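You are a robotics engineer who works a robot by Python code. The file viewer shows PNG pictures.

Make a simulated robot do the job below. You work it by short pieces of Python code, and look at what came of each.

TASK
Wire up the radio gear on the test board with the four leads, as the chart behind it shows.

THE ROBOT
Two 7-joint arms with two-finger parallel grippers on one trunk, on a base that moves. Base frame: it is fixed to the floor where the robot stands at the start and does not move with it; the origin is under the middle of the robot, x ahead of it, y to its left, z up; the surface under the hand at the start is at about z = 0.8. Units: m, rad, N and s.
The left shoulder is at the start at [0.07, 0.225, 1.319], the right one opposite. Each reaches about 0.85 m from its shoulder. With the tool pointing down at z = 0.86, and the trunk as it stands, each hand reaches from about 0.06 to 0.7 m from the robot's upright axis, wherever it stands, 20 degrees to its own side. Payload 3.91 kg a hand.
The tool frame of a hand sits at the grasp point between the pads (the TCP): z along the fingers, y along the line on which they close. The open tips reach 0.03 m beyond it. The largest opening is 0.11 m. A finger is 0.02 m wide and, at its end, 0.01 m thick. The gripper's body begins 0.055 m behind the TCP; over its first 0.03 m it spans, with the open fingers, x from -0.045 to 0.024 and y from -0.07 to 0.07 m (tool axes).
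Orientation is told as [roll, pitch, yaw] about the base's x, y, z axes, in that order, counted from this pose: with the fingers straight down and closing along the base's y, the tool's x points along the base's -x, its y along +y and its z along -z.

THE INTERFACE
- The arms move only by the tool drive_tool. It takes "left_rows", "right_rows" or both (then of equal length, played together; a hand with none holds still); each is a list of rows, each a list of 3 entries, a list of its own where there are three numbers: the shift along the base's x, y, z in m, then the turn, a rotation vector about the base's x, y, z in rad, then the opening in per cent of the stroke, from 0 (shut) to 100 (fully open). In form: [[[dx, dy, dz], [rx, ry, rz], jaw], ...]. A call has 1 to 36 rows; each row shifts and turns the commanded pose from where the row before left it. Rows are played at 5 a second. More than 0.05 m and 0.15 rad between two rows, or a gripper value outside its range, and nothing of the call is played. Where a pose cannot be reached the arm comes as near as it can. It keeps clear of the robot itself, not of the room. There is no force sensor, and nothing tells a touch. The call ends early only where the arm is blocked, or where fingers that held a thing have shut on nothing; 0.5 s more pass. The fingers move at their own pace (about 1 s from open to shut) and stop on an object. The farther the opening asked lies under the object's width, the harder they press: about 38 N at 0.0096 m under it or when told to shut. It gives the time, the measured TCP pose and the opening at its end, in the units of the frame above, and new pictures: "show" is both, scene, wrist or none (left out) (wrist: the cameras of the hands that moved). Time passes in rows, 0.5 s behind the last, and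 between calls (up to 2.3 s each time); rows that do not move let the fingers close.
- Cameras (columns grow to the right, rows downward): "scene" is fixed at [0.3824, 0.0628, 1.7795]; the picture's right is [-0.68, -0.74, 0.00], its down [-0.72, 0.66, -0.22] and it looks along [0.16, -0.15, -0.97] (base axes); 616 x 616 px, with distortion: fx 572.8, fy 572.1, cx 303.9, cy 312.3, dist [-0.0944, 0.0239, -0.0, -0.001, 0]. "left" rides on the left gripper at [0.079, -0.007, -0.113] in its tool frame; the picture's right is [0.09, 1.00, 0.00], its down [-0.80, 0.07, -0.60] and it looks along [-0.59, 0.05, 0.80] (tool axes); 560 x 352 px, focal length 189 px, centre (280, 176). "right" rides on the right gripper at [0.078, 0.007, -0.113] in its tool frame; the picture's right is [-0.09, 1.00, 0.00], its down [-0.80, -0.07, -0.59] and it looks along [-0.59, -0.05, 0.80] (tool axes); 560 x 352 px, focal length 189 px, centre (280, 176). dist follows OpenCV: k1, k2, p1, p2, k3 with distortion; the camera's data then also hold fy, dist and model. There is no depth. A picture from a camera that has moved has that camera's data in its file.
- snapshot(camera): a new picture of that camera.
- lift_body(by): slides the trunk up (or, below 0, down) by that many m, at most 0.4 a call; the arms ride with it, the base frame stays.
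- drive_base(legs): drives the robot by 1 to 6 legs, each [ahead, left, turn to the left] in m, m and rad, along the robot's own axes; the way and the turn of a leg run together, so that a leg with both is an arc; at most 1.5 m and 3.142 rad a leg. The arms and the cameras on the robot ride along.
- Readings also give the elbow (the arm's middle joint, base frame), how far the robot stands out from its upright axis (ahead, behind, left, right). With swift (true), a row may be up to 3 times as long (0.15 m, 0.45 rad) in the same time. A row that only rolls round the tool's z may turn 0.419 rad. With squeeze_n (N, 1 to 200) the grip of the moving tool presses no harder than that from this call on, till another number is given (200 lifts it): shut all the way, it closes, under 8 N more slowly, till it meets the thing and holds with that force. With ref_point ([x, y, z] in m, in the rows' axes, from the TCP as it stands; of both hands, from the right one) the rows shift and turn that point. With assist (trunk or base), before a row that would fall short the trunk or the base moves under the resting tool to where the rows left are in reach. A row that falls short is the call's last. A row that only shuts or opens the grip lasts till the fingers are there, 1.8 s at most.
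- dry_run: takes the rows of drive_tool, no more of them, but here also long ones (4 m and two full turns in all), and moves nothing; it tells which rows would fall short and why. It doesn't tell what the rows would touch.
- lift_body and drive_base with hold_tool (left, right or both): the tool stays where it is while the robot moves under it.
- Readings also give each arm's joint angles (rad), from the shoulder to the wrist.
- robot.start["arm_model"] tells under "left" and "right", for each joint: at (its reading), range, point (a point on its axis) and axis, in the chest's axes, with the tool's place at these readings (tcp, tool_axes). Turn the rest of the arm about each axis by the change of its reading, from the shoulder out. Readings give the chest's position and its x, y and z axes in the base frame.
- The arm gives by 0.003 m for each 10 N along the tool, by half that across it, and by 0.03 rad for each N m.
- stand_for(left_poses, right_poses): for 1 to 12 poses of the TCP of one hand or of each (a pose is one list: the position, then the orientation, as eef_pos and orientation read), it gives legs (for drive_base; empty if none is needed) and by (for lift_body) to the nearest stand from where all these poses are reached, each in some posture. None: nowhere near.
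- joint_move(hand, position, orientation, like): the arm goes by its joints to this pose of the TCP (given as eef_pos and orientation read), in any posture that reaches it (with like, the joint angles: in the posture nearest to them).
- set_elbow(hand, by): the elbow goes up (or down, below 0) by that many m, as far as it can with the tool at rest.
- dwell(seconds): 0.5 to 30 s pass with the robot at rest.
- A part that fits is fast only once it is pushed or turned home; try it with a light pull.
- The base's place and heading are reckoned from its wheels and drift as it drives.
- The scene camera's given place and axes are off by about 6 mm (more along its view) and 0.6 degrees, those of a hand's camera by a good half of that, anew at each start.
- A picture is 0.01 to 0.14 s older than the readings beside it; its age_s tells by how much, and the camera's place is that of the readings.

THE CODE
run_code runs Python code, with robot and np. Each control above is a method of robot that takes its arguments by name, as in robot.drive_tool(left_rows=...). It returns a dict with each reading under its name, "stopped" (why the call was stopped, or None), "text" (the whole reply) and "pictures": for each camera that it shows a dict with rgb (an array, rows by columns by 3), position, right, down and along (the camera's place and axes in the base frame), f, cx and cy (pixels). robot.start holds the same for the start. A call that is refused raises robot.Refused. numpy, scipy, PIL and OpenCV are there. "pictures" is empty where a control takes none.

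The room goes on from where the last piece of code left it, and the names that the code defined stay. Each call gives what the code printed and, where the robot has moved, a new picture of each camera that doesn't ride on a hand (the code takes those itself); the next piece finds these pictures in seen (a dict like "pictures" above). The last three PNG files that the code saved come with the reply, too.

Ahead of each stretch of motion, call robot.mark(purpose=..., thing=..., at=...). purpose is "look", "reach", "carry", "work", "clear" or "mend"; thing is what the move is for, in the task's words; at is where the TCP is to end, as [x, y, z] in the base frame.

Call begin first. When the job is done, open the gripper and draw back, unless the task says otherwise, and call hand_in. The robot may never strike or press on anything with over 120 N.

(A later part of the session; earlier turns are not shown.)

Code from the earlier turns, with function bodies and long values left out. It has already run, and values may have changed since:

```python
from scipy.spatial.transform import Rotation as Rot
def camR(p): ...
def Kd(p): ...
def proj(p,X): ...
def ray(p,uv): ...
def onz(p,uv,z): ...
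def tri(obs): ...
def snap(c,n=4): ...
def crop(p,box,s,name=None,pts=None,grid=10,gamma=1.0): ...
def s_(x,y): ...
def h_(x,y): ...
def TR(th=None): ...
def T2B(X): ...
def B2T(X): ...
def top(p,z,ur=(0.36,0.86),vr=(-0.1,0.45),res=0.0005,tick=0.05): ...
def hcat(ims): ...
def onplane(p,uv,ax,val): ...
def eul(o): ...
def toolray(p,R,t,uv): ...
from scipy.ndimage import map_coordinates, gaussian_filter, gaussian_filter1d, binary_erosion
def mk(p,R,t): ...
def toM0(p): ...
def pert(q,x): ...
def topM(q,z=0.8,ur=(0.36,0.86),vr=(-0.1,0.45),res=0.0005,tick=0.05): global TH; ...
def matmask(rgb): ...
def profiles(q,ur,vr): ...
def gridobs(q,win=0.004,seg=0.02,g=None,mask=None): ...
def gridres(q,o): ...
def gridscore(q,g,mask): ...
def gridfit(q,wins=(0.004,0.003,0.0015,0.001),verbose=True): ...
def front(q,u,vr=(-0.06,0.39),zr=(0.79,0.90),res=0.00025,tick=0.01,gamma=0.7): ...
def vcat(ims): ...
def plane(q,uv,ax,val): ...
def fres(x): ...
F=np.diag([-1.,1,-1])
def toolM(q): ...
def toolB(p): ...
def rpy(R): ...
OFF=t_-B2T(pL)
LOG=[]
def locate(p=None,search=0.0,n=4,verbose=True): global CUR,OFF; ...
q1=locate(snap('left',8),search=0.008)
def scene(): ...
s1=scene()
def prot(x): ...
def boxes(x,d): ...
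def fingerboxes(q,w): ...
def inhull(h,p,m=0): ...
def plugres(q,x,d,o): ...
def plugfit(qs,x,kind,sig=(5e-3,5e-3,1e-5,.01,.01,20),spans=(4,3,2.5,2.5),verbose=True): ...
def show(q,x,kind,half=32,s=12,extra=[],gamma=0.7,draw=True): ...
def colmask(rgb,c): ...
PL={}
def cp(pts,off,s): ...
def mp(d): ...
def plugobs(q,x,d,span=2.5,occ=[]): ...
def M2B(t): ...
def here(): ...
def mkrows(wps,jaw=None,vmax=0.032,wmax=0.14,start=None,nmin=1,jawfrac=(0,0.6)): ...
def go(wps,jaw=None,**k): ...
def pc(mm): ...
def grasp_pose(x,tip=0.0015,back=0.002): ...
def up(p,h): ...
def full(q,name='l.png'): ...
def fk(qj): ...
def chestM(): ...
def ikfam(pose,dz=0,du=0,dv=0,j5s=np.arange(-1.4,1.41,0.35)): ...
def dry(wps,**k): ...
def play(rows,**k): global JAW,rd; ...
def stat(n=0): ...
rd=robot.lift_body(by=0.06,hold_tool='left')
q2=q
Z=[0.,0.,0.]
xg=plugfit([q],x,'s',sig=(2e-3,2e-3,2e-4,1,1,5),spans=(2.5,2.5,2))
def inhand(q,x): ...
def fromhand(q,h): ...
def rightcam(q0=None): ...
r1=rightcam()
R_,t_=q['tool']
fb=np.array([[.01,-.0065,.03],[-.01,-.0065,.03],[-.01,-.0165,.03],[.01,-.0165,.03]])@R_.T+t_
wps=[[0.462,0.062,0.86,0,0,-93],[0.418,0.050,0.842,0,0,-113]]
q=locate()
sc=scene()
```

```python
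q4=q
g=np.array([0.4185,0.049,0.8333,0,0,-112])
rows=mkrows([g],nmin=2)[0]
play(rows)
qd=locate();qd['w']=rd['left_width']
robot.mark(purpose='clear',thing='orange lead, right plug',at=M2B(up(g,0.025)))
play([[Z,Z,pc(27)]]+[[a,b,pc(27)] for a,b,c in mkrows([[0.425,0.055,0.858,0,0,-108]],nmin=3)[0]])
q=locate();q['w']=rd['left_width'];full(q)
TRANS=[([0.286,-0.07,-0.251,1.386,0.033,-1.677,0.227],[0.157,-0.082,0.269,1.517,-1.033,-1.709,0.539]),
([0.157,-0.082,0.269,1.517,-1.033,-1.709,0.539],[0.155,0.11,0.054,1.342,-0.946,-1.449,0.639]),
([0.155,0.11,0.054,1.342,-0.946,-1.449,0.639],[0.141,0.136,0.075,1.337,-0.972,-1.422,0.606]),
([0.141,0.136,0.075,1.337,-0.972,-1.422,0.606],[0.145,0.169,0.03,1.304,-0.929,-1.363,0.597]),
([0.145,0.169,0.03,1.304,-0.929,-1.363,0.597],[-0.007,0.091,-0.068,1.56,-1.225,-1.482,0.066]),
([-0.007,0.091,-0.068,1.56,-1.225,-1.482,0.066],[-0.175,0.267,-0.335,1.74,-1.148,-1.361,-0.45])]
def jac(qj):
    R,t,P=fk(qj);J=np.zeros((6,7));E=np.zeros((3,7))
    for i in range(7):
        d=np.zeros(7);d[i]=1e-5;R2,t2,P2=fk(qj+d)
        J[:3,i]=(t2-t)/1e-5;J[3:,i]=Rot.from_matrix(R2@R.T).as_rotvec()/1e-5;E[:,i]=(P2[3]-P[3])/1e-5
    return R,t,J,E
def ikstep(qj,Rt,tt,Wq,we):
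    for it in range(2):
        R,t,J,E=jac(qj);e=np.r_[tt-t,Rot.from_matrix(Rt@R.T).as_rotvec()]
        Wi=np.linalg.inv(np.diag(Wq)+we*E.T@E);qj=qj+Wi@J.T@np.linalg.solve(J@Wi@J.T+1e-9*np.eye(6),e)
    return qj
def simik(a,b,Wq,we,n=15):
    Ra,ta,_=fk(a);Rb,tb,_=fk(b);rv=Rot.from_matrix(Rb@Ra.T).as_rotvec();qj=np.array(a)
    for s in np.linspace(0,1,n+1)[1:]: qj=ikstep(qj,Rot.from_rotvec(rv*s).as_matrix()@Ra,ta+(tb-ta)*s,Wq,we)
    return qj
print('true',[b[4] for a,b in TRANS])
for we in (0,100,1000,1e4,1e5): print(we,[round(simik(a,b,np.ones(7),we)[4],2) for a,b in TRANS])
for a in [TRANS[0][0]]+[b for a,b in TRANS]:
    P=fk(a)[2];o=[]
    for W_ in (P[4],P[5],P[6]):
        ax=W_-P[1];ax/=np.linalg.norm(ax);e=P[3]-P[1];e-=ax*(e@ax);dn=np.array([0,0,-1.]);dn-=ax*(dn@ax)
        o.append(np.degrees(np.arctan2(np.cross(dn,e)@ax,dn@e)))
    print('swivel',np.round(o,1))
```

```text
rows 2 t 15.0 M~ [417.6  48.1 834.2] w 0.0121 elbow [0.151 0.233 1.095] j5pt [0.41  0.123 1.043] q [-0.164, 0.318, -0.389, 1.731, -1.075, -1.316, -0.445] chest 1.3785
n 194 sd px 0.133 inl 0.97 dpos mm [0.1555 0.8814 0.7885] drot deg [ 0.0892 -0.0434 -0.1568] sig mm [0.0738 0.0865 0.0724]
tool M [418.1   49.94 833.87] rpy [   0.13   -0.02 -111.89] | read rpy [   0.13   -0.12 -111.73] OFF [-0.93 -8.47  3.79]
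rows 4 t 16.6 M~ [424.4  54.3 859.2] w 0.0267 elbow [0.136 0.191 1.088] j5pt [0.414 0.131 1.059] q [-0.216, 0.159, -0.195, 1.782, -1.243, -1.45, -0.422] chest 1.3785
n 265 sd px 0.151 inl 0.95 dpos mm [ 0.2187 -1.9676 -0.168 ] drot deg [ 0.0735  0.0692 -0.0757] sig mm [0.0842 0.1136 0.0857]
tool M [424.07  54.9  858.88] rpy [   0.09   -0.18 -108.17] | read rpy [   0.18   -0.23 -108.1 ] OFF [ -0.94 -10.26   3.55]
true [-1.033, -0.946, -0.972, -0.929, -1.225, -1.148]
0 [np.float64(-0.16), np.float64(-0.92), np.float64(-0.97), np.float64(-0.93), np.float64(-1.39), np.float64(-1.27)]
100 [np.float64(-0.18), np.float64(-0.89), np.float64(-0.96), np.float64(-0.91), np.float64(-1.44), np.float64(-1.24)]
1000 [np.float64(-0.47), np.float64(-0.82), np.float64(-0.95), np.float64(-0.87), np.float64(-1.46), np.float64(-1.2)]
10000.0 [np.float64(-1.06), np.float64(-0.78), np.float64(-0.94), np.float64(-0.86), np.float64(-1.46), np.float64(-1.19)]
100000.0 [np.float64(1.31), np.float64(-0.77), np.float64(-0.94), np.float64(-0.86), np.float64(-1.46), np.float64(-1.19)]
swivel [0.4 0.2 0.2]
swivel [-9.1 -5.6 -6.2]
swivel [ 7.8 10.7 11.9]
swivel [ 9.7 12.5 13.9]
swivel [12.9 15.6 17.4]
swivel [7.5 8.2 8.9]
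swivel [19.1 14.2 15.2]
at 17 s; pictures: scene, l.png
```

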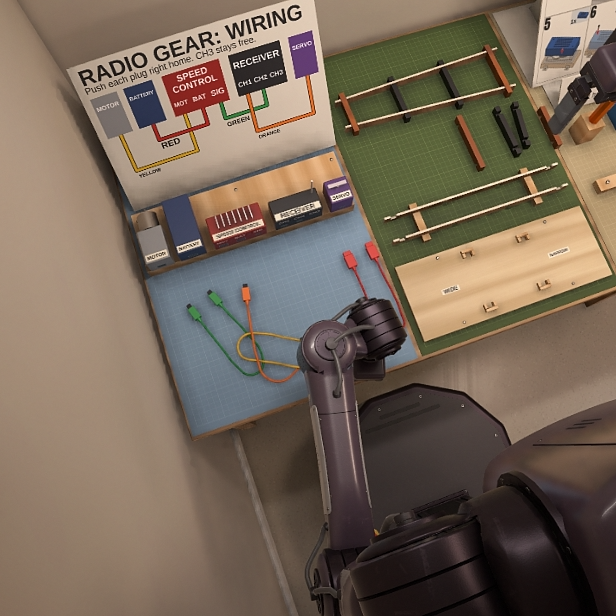

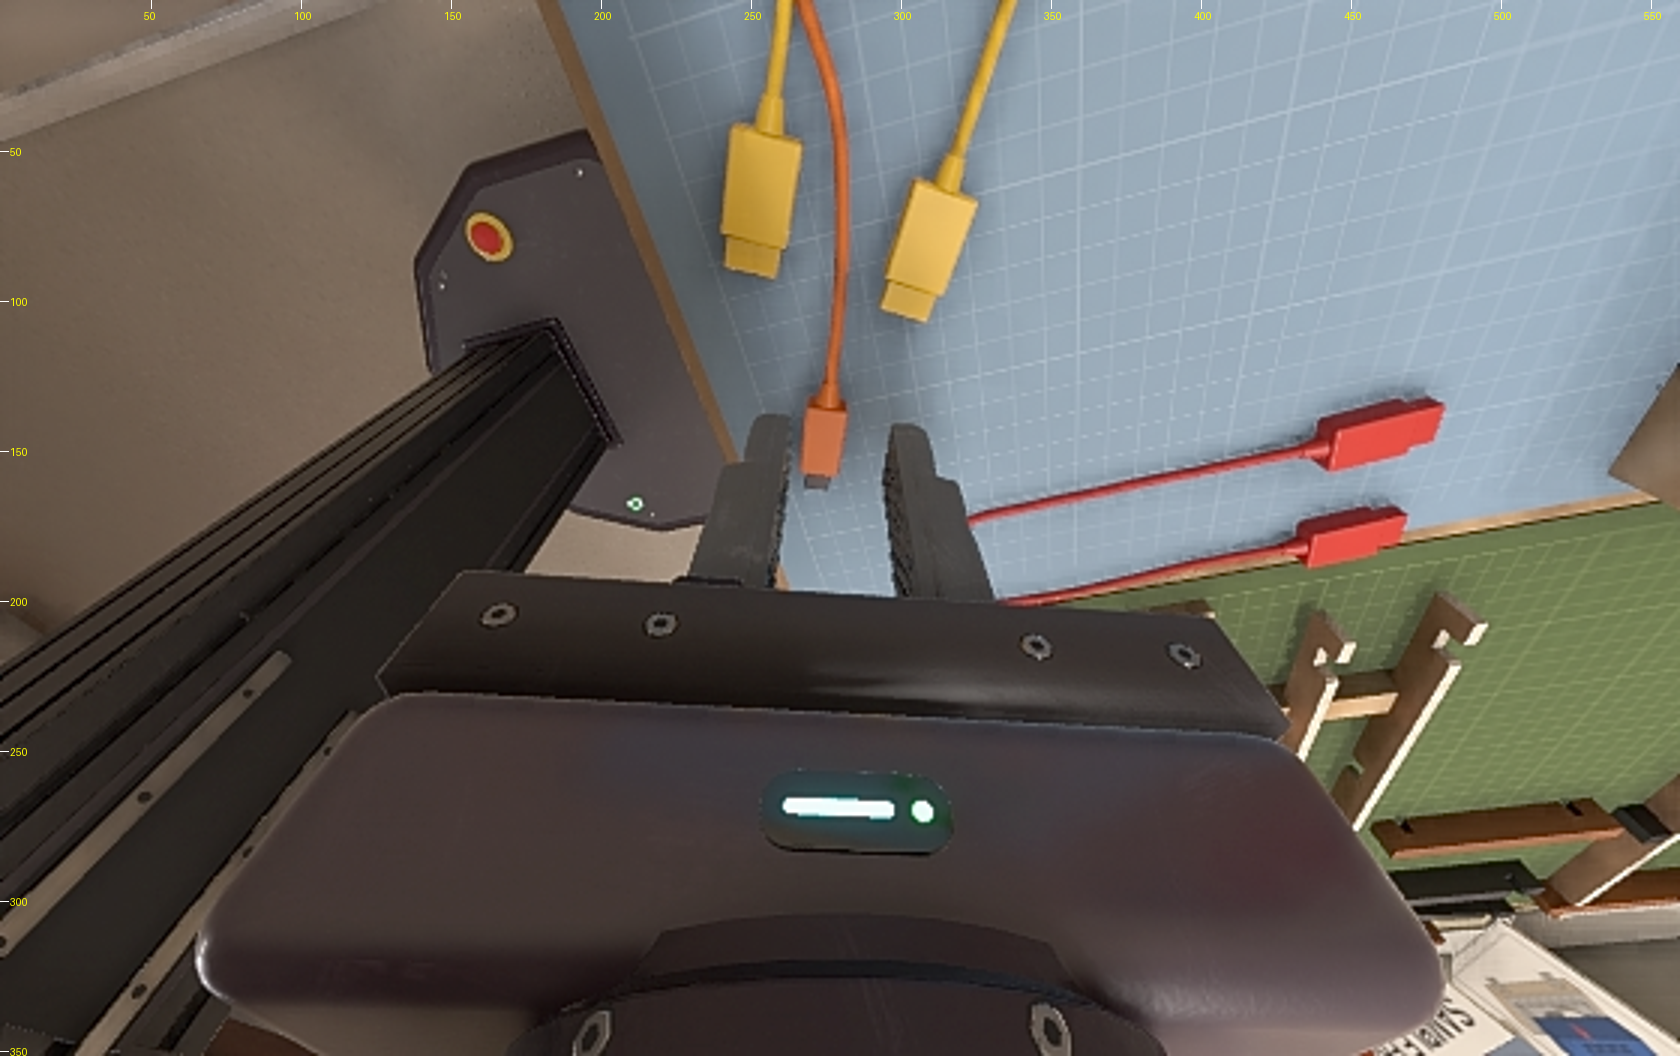

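```python
q5=q
sc=scene()
PL['O1']=plugfit([sc],[0.594,0.204,0.8056,0,6,-12],'s',spans=(2.5,2,2))
def predict(wps,qj=None,start=None):
    Q=mkrows(wps,start=start)[1];Rc,tc=chestM();qj=np.array(rd['left_joint angles'] if qj is None else qj)
    vm=[]
    for p in Q:
        Rt=Rot.from_euler('xyz',p[3:],degrees=True).as_matrix()@F
        qj=ikstep(qj,Rc.T@Rt,(p[:3]-tc)@Rc,np.ones(7),0);P=fk(qj)[2]@Rc.T+tc;vm.append(P[3:5,1])
    print('pred',qj.round(2),'elbow',P[3].round(3),'j5pt',P[4].round(3),'vmin',np.min(vm,0).round(3),'vmax',np.max(vm,0).round(3));return qj
g=grasp_pose(PL['O1'],tip=0.003)
wa=[[0.53,0.15,0.868,0,0,-55],up(g,0.016)]
qa=predict(wa)
sd=np.array([0.503,0.306,0.8335,0,0,18])
wb=[[0.588,0.222,0.856,0,0,-4],[0.56,0.275,0.862,0,0,20],[0.512,0.302,0.852,0,0,20],sd]
qb=predict(wb,qj=qa,start=g)
qb=predict([[0.665,0.327,0.87,0,0,0]],qj=qb,start=sd)
ikfam(up(g,0.016),j5s=[-0.9,-0.6,-0.3,0])
ikfam(sd,j5s=[-0.9,-0.6,-0.3,0])
```

```text
plug [592.89 203.81 805.6 ] [  0.     6.   -11.47] n 26 rms 0.06 mean -0.03
pred [ 0.15  0.08  0.18  1.32 -0.56 -1.47  0.16] elbow [0.245 0.174 1.09 ] j5pt [0.521 0.231 1.046] vmin [0.15 0.13] vmax [0.187 0.231]
pred [-0.05  0.04  0.5   1.49 -0.47 -1.45  0.28] elbow [0.183 0.165 1.082] j5pt [0.428 0.303 1.032] vmin [0.161 0.231] vmax [0.18  0.303]
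pred [ 0.5   0.26  0.28  0.86 -0.47 -1.39  0.09] elbow [0.334 0.227 1.137] j5pt [0.591 0.334 1.073] vmin [0.165 0.303] vmax [0.227 0.334]
   [ 0.2   0.15  0.16  1.25 -0.9  -1.42  0.51] elbow [0.259 0.194 1.096] j5pt [0.534 0.252 1.05 ] ok
   [ 0.16  0.09  0.18  1.32 -0.6  -1.47  0.2 ] elbow [0.246 0.176 1.09 ] j5pt [0.522 0.233 1.047] ok
   [ 0.13  0.05  0.17  1.35 -0.3  -1.49 -0.08] elbow [0.239 0.163 1.088] j5pt [0.517 0.214 1.045] ok
   [ 0.12  0.02  0.14  1.37  0.   -1.49 -0.34] elbow [0.237 0.153 1.087] j5pt [0.517 0.194 1.045] ok
   [-0.03  0.14  0.49  1.42 -0.9  -1.4   0.71] elbow [0.19  0.196 1.086] j5pt [0.435 0.335 1.036] ok
   [-0.04  0.06  0.51  1.47 -0.6  -1.44  0.4 ] elbow [0.185 0.173 1.083] j5pt [0.429 0.313 1.033] ok
   [-0.05  0.01  0.49  1.5  -0.3  -1.46  0.12] elbow [0.182 0.158 1.082] j5pt [0.43  0.292 1.032] ok
   [-0.05 -0.02  0.46  1.51  0.   -1.46 -0.15] elbow [0.184 0.147 1.082] j5pt [0.436 0.273 1.031] ok
at 17 s; pictures: none, as the robot has not moved
```

```python
robot.mark(purpose='reach',thing='orange lead, left plug',at=M2B(g))
dry(wa+[g]+wb);go(wa)
q=locate();q['w']=rd['left_width'];full(q);q6=q
x=plugfit([q,sc],PL['O1'],'s',sig=(5e-3,5e-3,5e-4,2,3,20),spans=(3,2.5,2))
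show(q,x,'s',half=40,s=12).save('r.png')
sc=scene();topM(sc,0.804,ur=(0.36,0.72),vr=(-0.08,0.40),res=0.0004).save('s.png')
```

```text
13 every row is in reach
rows 15 t 20.0 M~ [592.4 201.3 848.6] w 0.0267 elbow [0.24  0.173 1.089] j5pt [0.517 0.228 1.047] q [0.138, 0.077, 0.175, 1.344, -0.539, -1.477, 0.152] chest 1.3788
n 428 sd px 0.162 inl 0.96 dpos mm [-0.9575 -1.0185 -0.1459] drot deg [-0.0336  0.1745 -0.2322] sig mm [0.0653 0.0504 0.0306]
tool M [590.14 201.25 848.31] rpy [  0.12   0.01 -11.48] | read rpy [  0.18  -0.16 -11.25] OFF [ -2.28 -11.67   3.17]
plug [592.81 203.67 805.54] [  0.7    5.61 -11.19] n 88 rms 0.08 mean -0.02
at 20 s; pictures: scene, l.png, r.png, s.png
```

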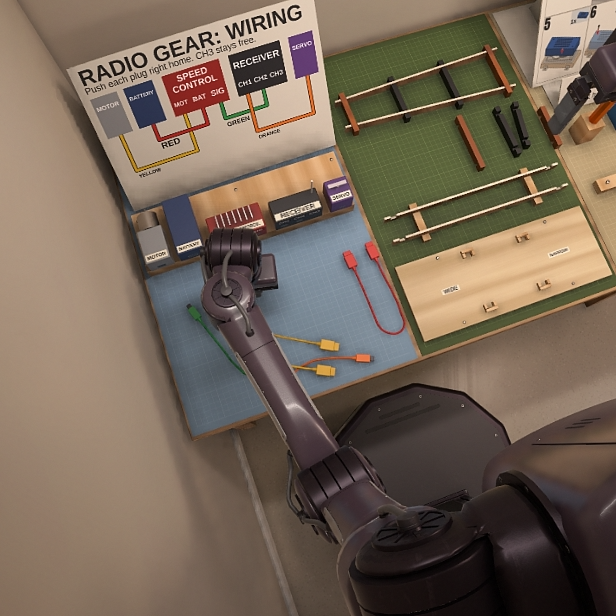

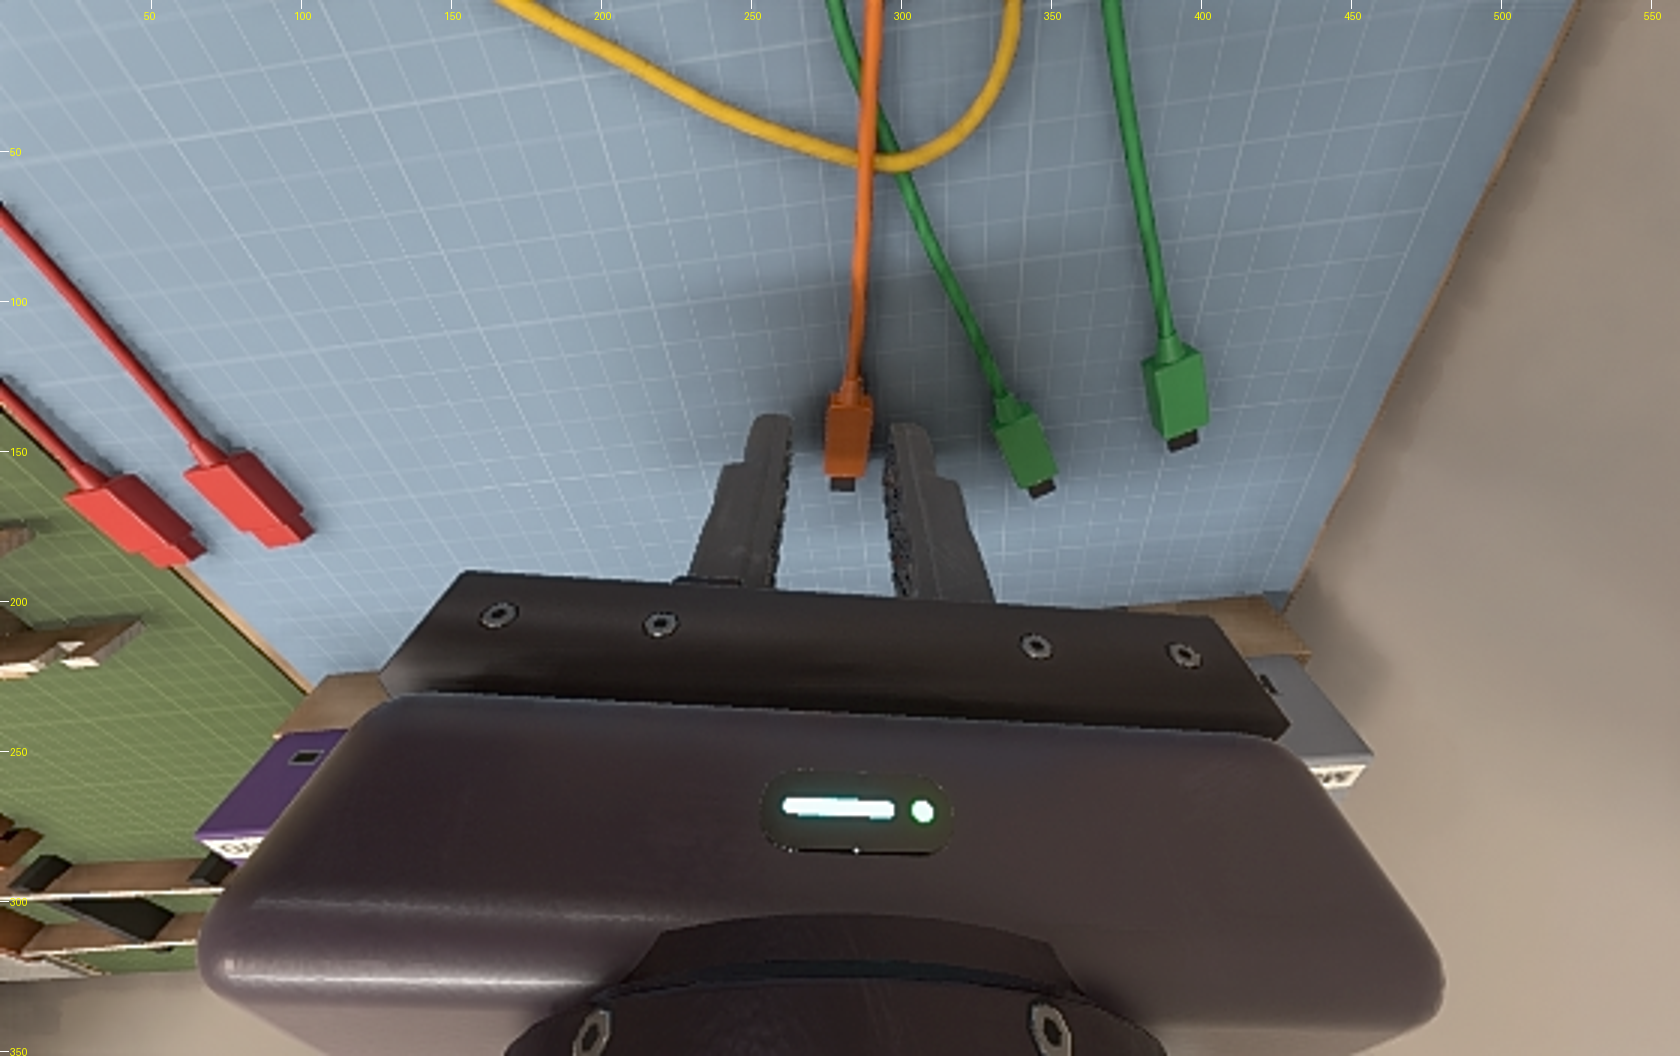

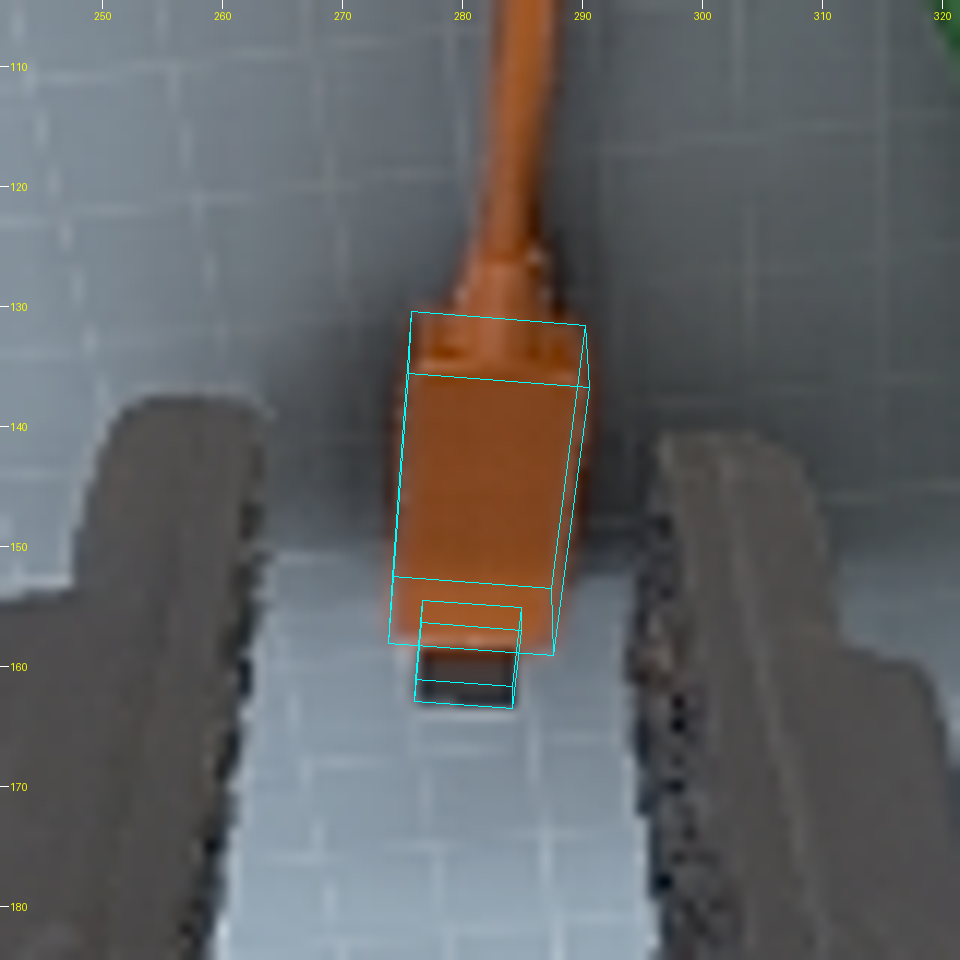

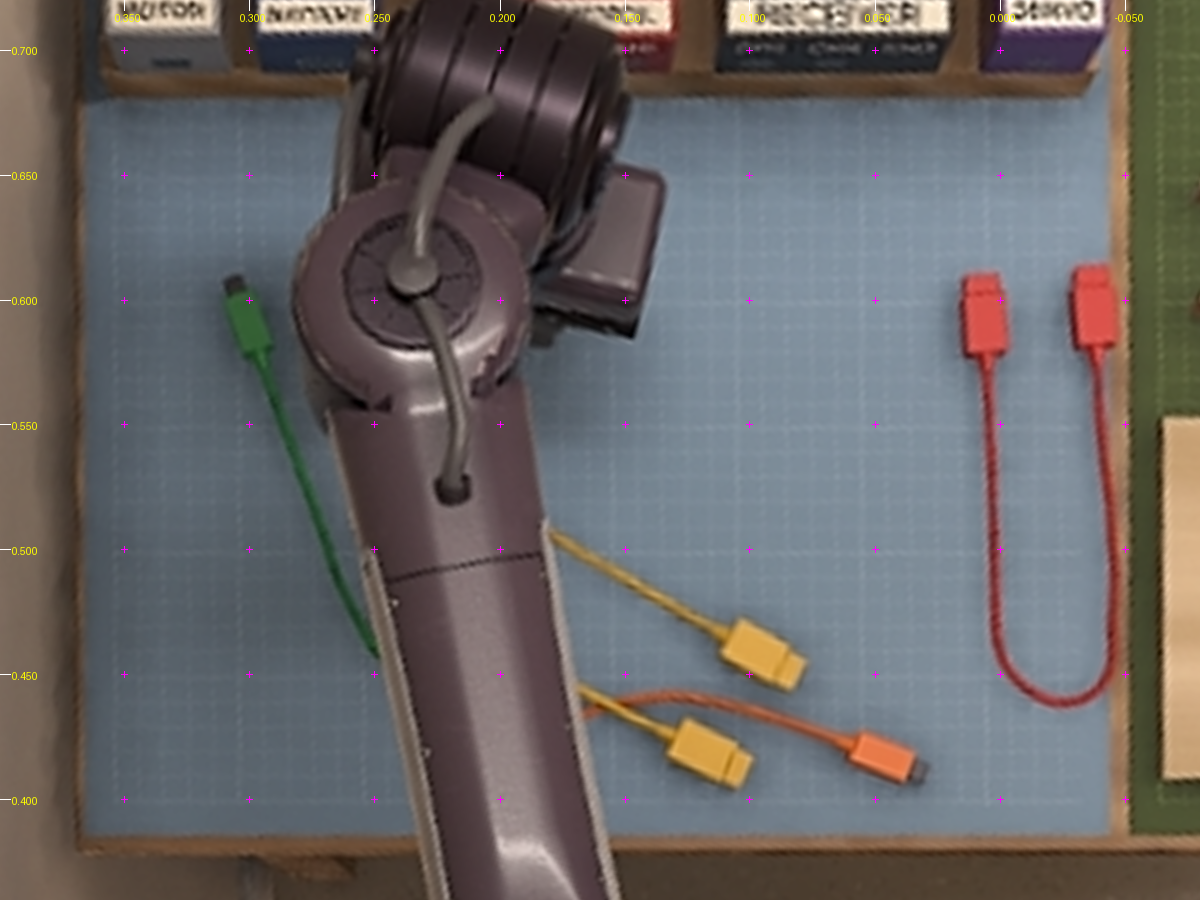

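```python
def look(n=4):
    q=locate(n=n,verbose=False);q['w']=rd['left_width'];return q
def scv(name='s.png'):
    global sc
    sc=scene();topM(sc,0.804,ur=(0.35,0.72),vr=(-0.08,0.40),res=0.0004).save(name)
g=grasp_pose(x,tip=0.0025);xO1=x
play(mkrows([g],nmin=3)[0]+[[Z,Z,0.]])
qgO1=look()
robot.mark(purpose='carry',thing='orange lead, off the green and yellow leads',at=M2B(sd))
go([[0.588,0.222,0.856,0,0,-4],[0.562,0.275,0.862,0,0,18],[0.515,0.304,0.848,0,0,20]])
q=look();full(q);scv()
```

```text
rows 4 t 21.5 M~ [590.  204.3 834.6] w 0.0119 elbow [0.242 0.178 1.089] j5pt [0.517 0.231 1.035] q [0.152, 0.098, 0.159, 1.283, -0.525, -1.428, 0.147] chest 1.3779
tool M [590.66 205.18 833.44] rpy [ -0.11   0.15 -11.42] | read rpy [ -0.    -0.06 -11.2 ] OFF [-2.44 -9.85  4.56]
rows 8 t 23.7 M~ [515.4 304.6 847.3] w 0.0119 elbow [0.188 0.162 1.082] j5pt [0.436 0.298 1.044] q [-0.024, 0.021, 0.496, 1.517, -0.417, -1.491, 0.271] chest 1.3779
tool M [515.38 303.44 846.27] rpy [-0.1  -0.15 20.19] | read rpy [ 0.03 -0.32 20.47] OFF [ -1.19 -12.79   3.13]
at 24 s; pictures: scene, l.png, s.png
```

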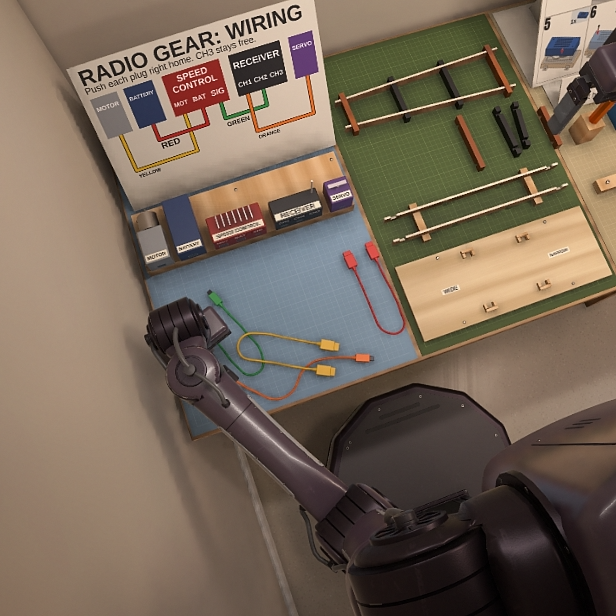

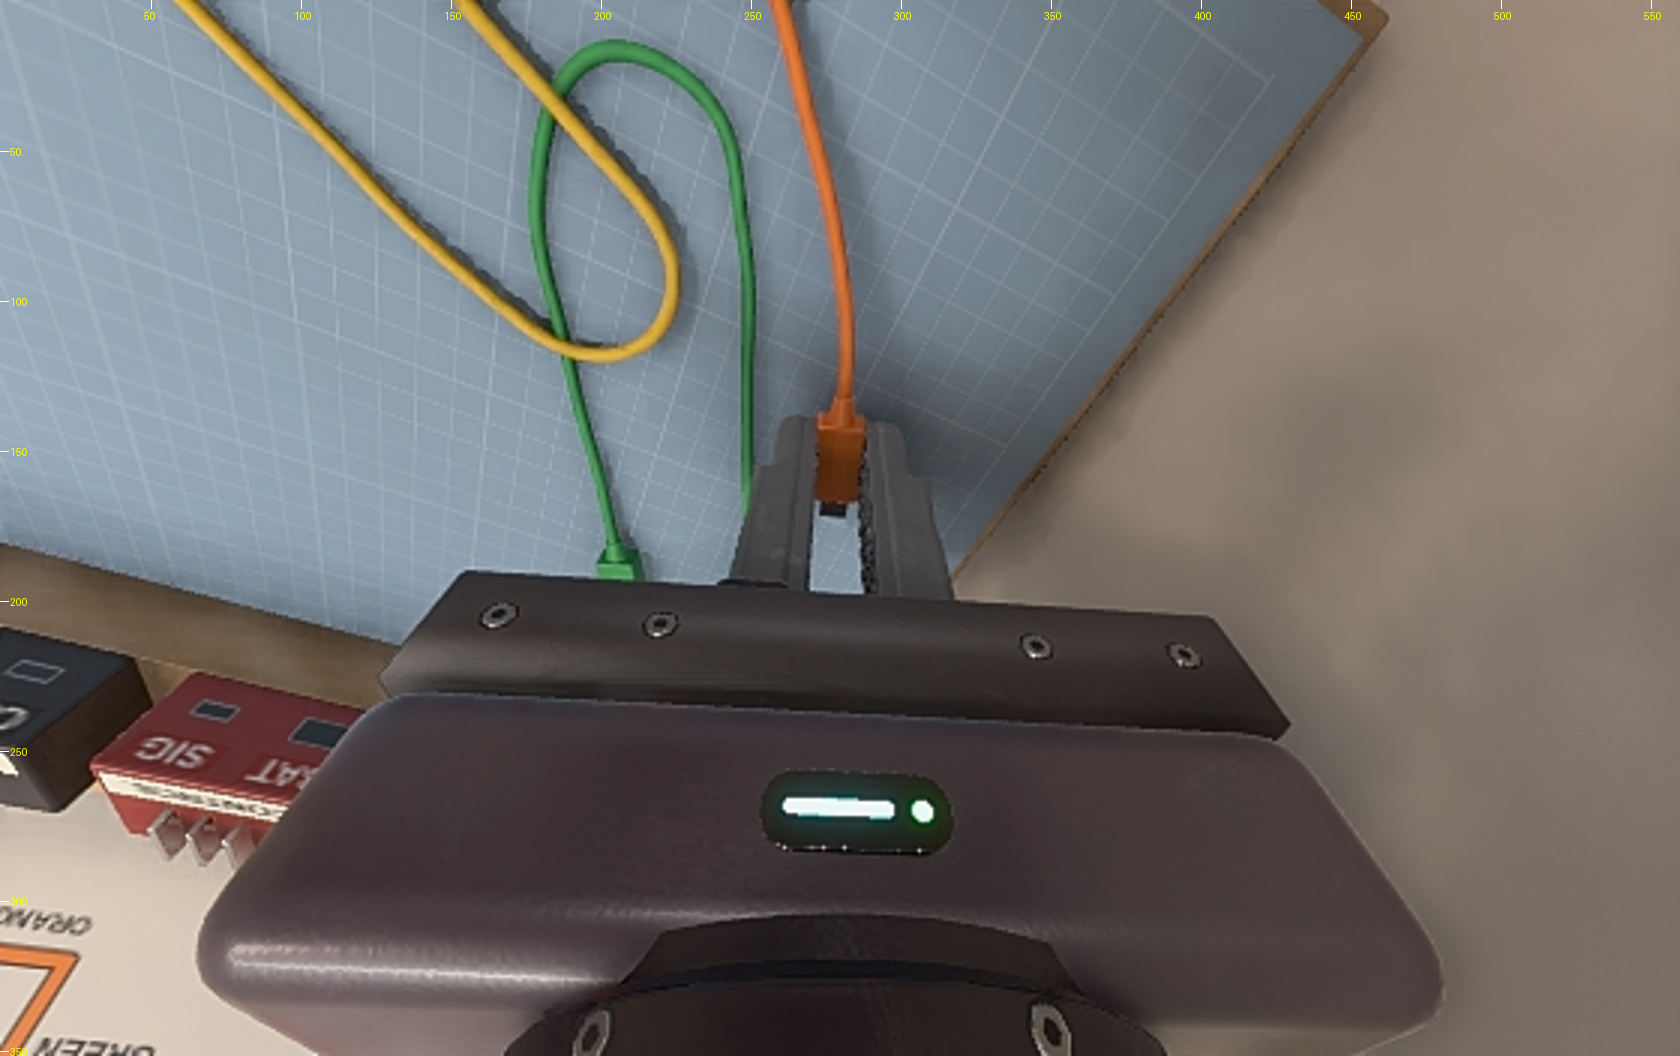

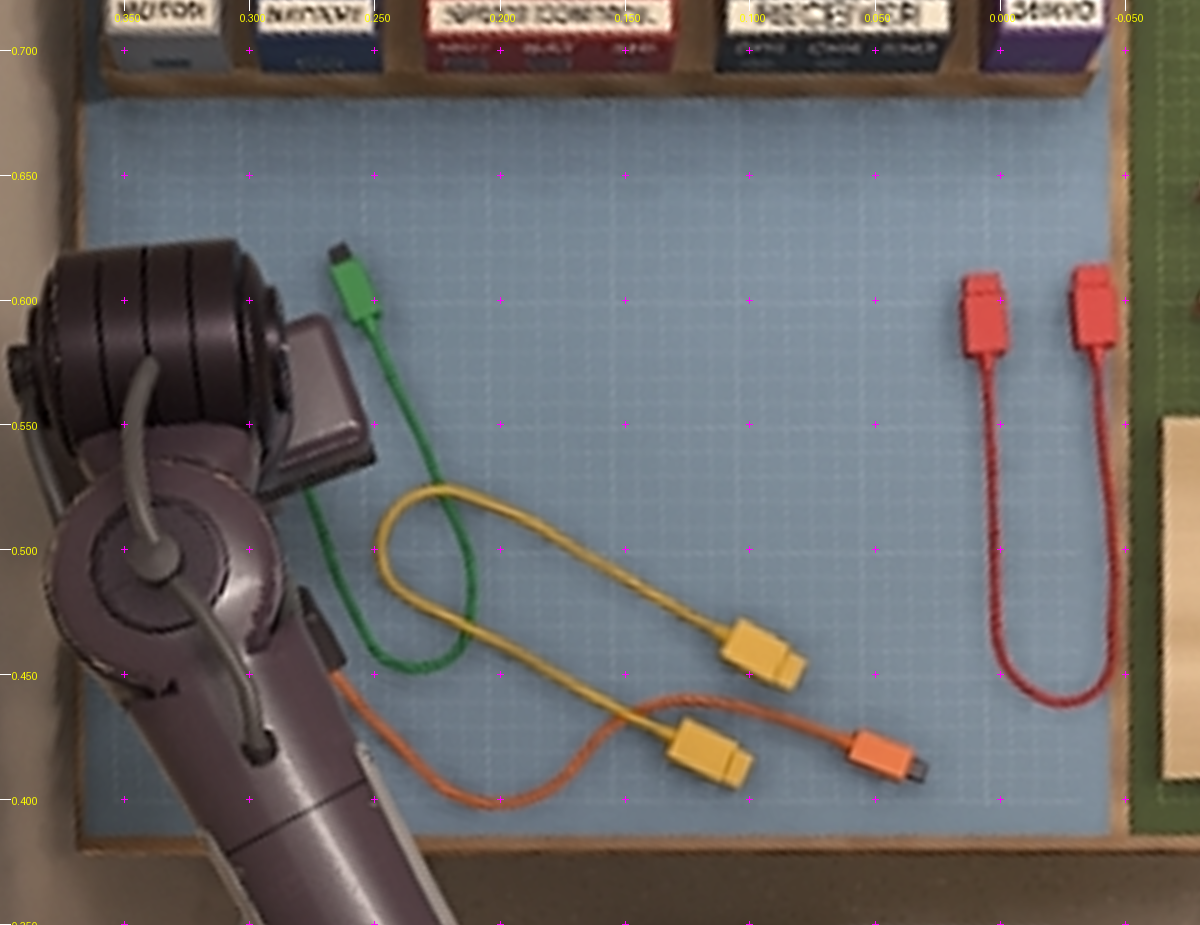

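```python
q7=q
sd=np.array([0.509,0.307,0.8342,0,0,28])
go([sd],nmin=3)
PL['G2']=plugfit([q6,q2,q1,s1],[0.603,0.2577,0.8048,0,0,24],'s',sig=(5e-3,5e-3,1e-3,1,3,20),spans=(3,2.5,2))
PL['G1']=plugfit([q6,q2,s1],[0.591,0.3008,0.8048,0,0,20],'s',sig=(5e-3,5e-3,1e-3,1,3,20),spans=(3,2.5,2))
g=grasp_pose(PL['G2'],tip=0.0045,back=0.003)
robot.mark(purpose='clear',thing='orange lead, left plug',at=M2B(up(sd,0.02)))
play([[Z,Z,pc(26)]])
robot.mark(purpose='reach',thing='green lead, right plug',at=M2B(g))
go([[0.513,0.307,0.852,0,0,28],[0.56,0.281,0.862,0,0,26],up(g,0.014)],start=sd)
q=look();full(q);scv();q8=q
x=plugfit([q,q6,q2,q1],PL['G2'],'s',sig=(5e-3,5e-3,1e-3,1,3,20),spans=(2.5,2))
hcat([show(q,x,'s',half=28,s=12),show(q6,x,'s',half=28,s=12)]).save('r.png')
```

```text
rows 3 t 24.8 M~ [510.  305.9 833.9] w 0.0119 elbow [0.186 0.159 1.081] j5pt [0.433 0.294 1.033] q [-0.037, 0.021, 0.49, 1.494, -0.347, -1.463, 0.34] chest 1.3779
plug [603.07 257.8  805.02] [-0.38  2.48 24.37] n 226 rms 0.23 mean -0.16
plug [590.74 301.11 804.44] [ 5.59  3.28 21.62] n 169 rms 0.20 mean -0.13
rows 1 t 25.7 M~ [509.7 306.3 833.9] w 0.0259 elbow [0.185 0.159 1.081] j5pt [0.433 0.295 1.033] q [-0.037, 0.023, 0.492, 1.494, -0.349, -1.464, 0.34] chest 1.3779
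rows 6 t 28.0 M~ [599.5 255.3 849.1] w 0.0259 elbow [0.252 0.172 1.091] j5pt [0.522 0.253 1.047] q [0.18, 0.077, 0.276, 1.293, -0.271, -1.48, 0.412] chest 1.3779
tool M [599.56 255.83 849.2 ] rpy [-0.06  0.03 24.62] | read rpy [ 0.04 -0.18 24.74] OFF [ -1.54 -11.88   4.64]
plug [603.04 257.74 805.05] [-0.38  2.4  24.  ] n 258 rms 0.23 mean -0.15
at 28 s; pictures: scene, l.png, s.png, r.png
```

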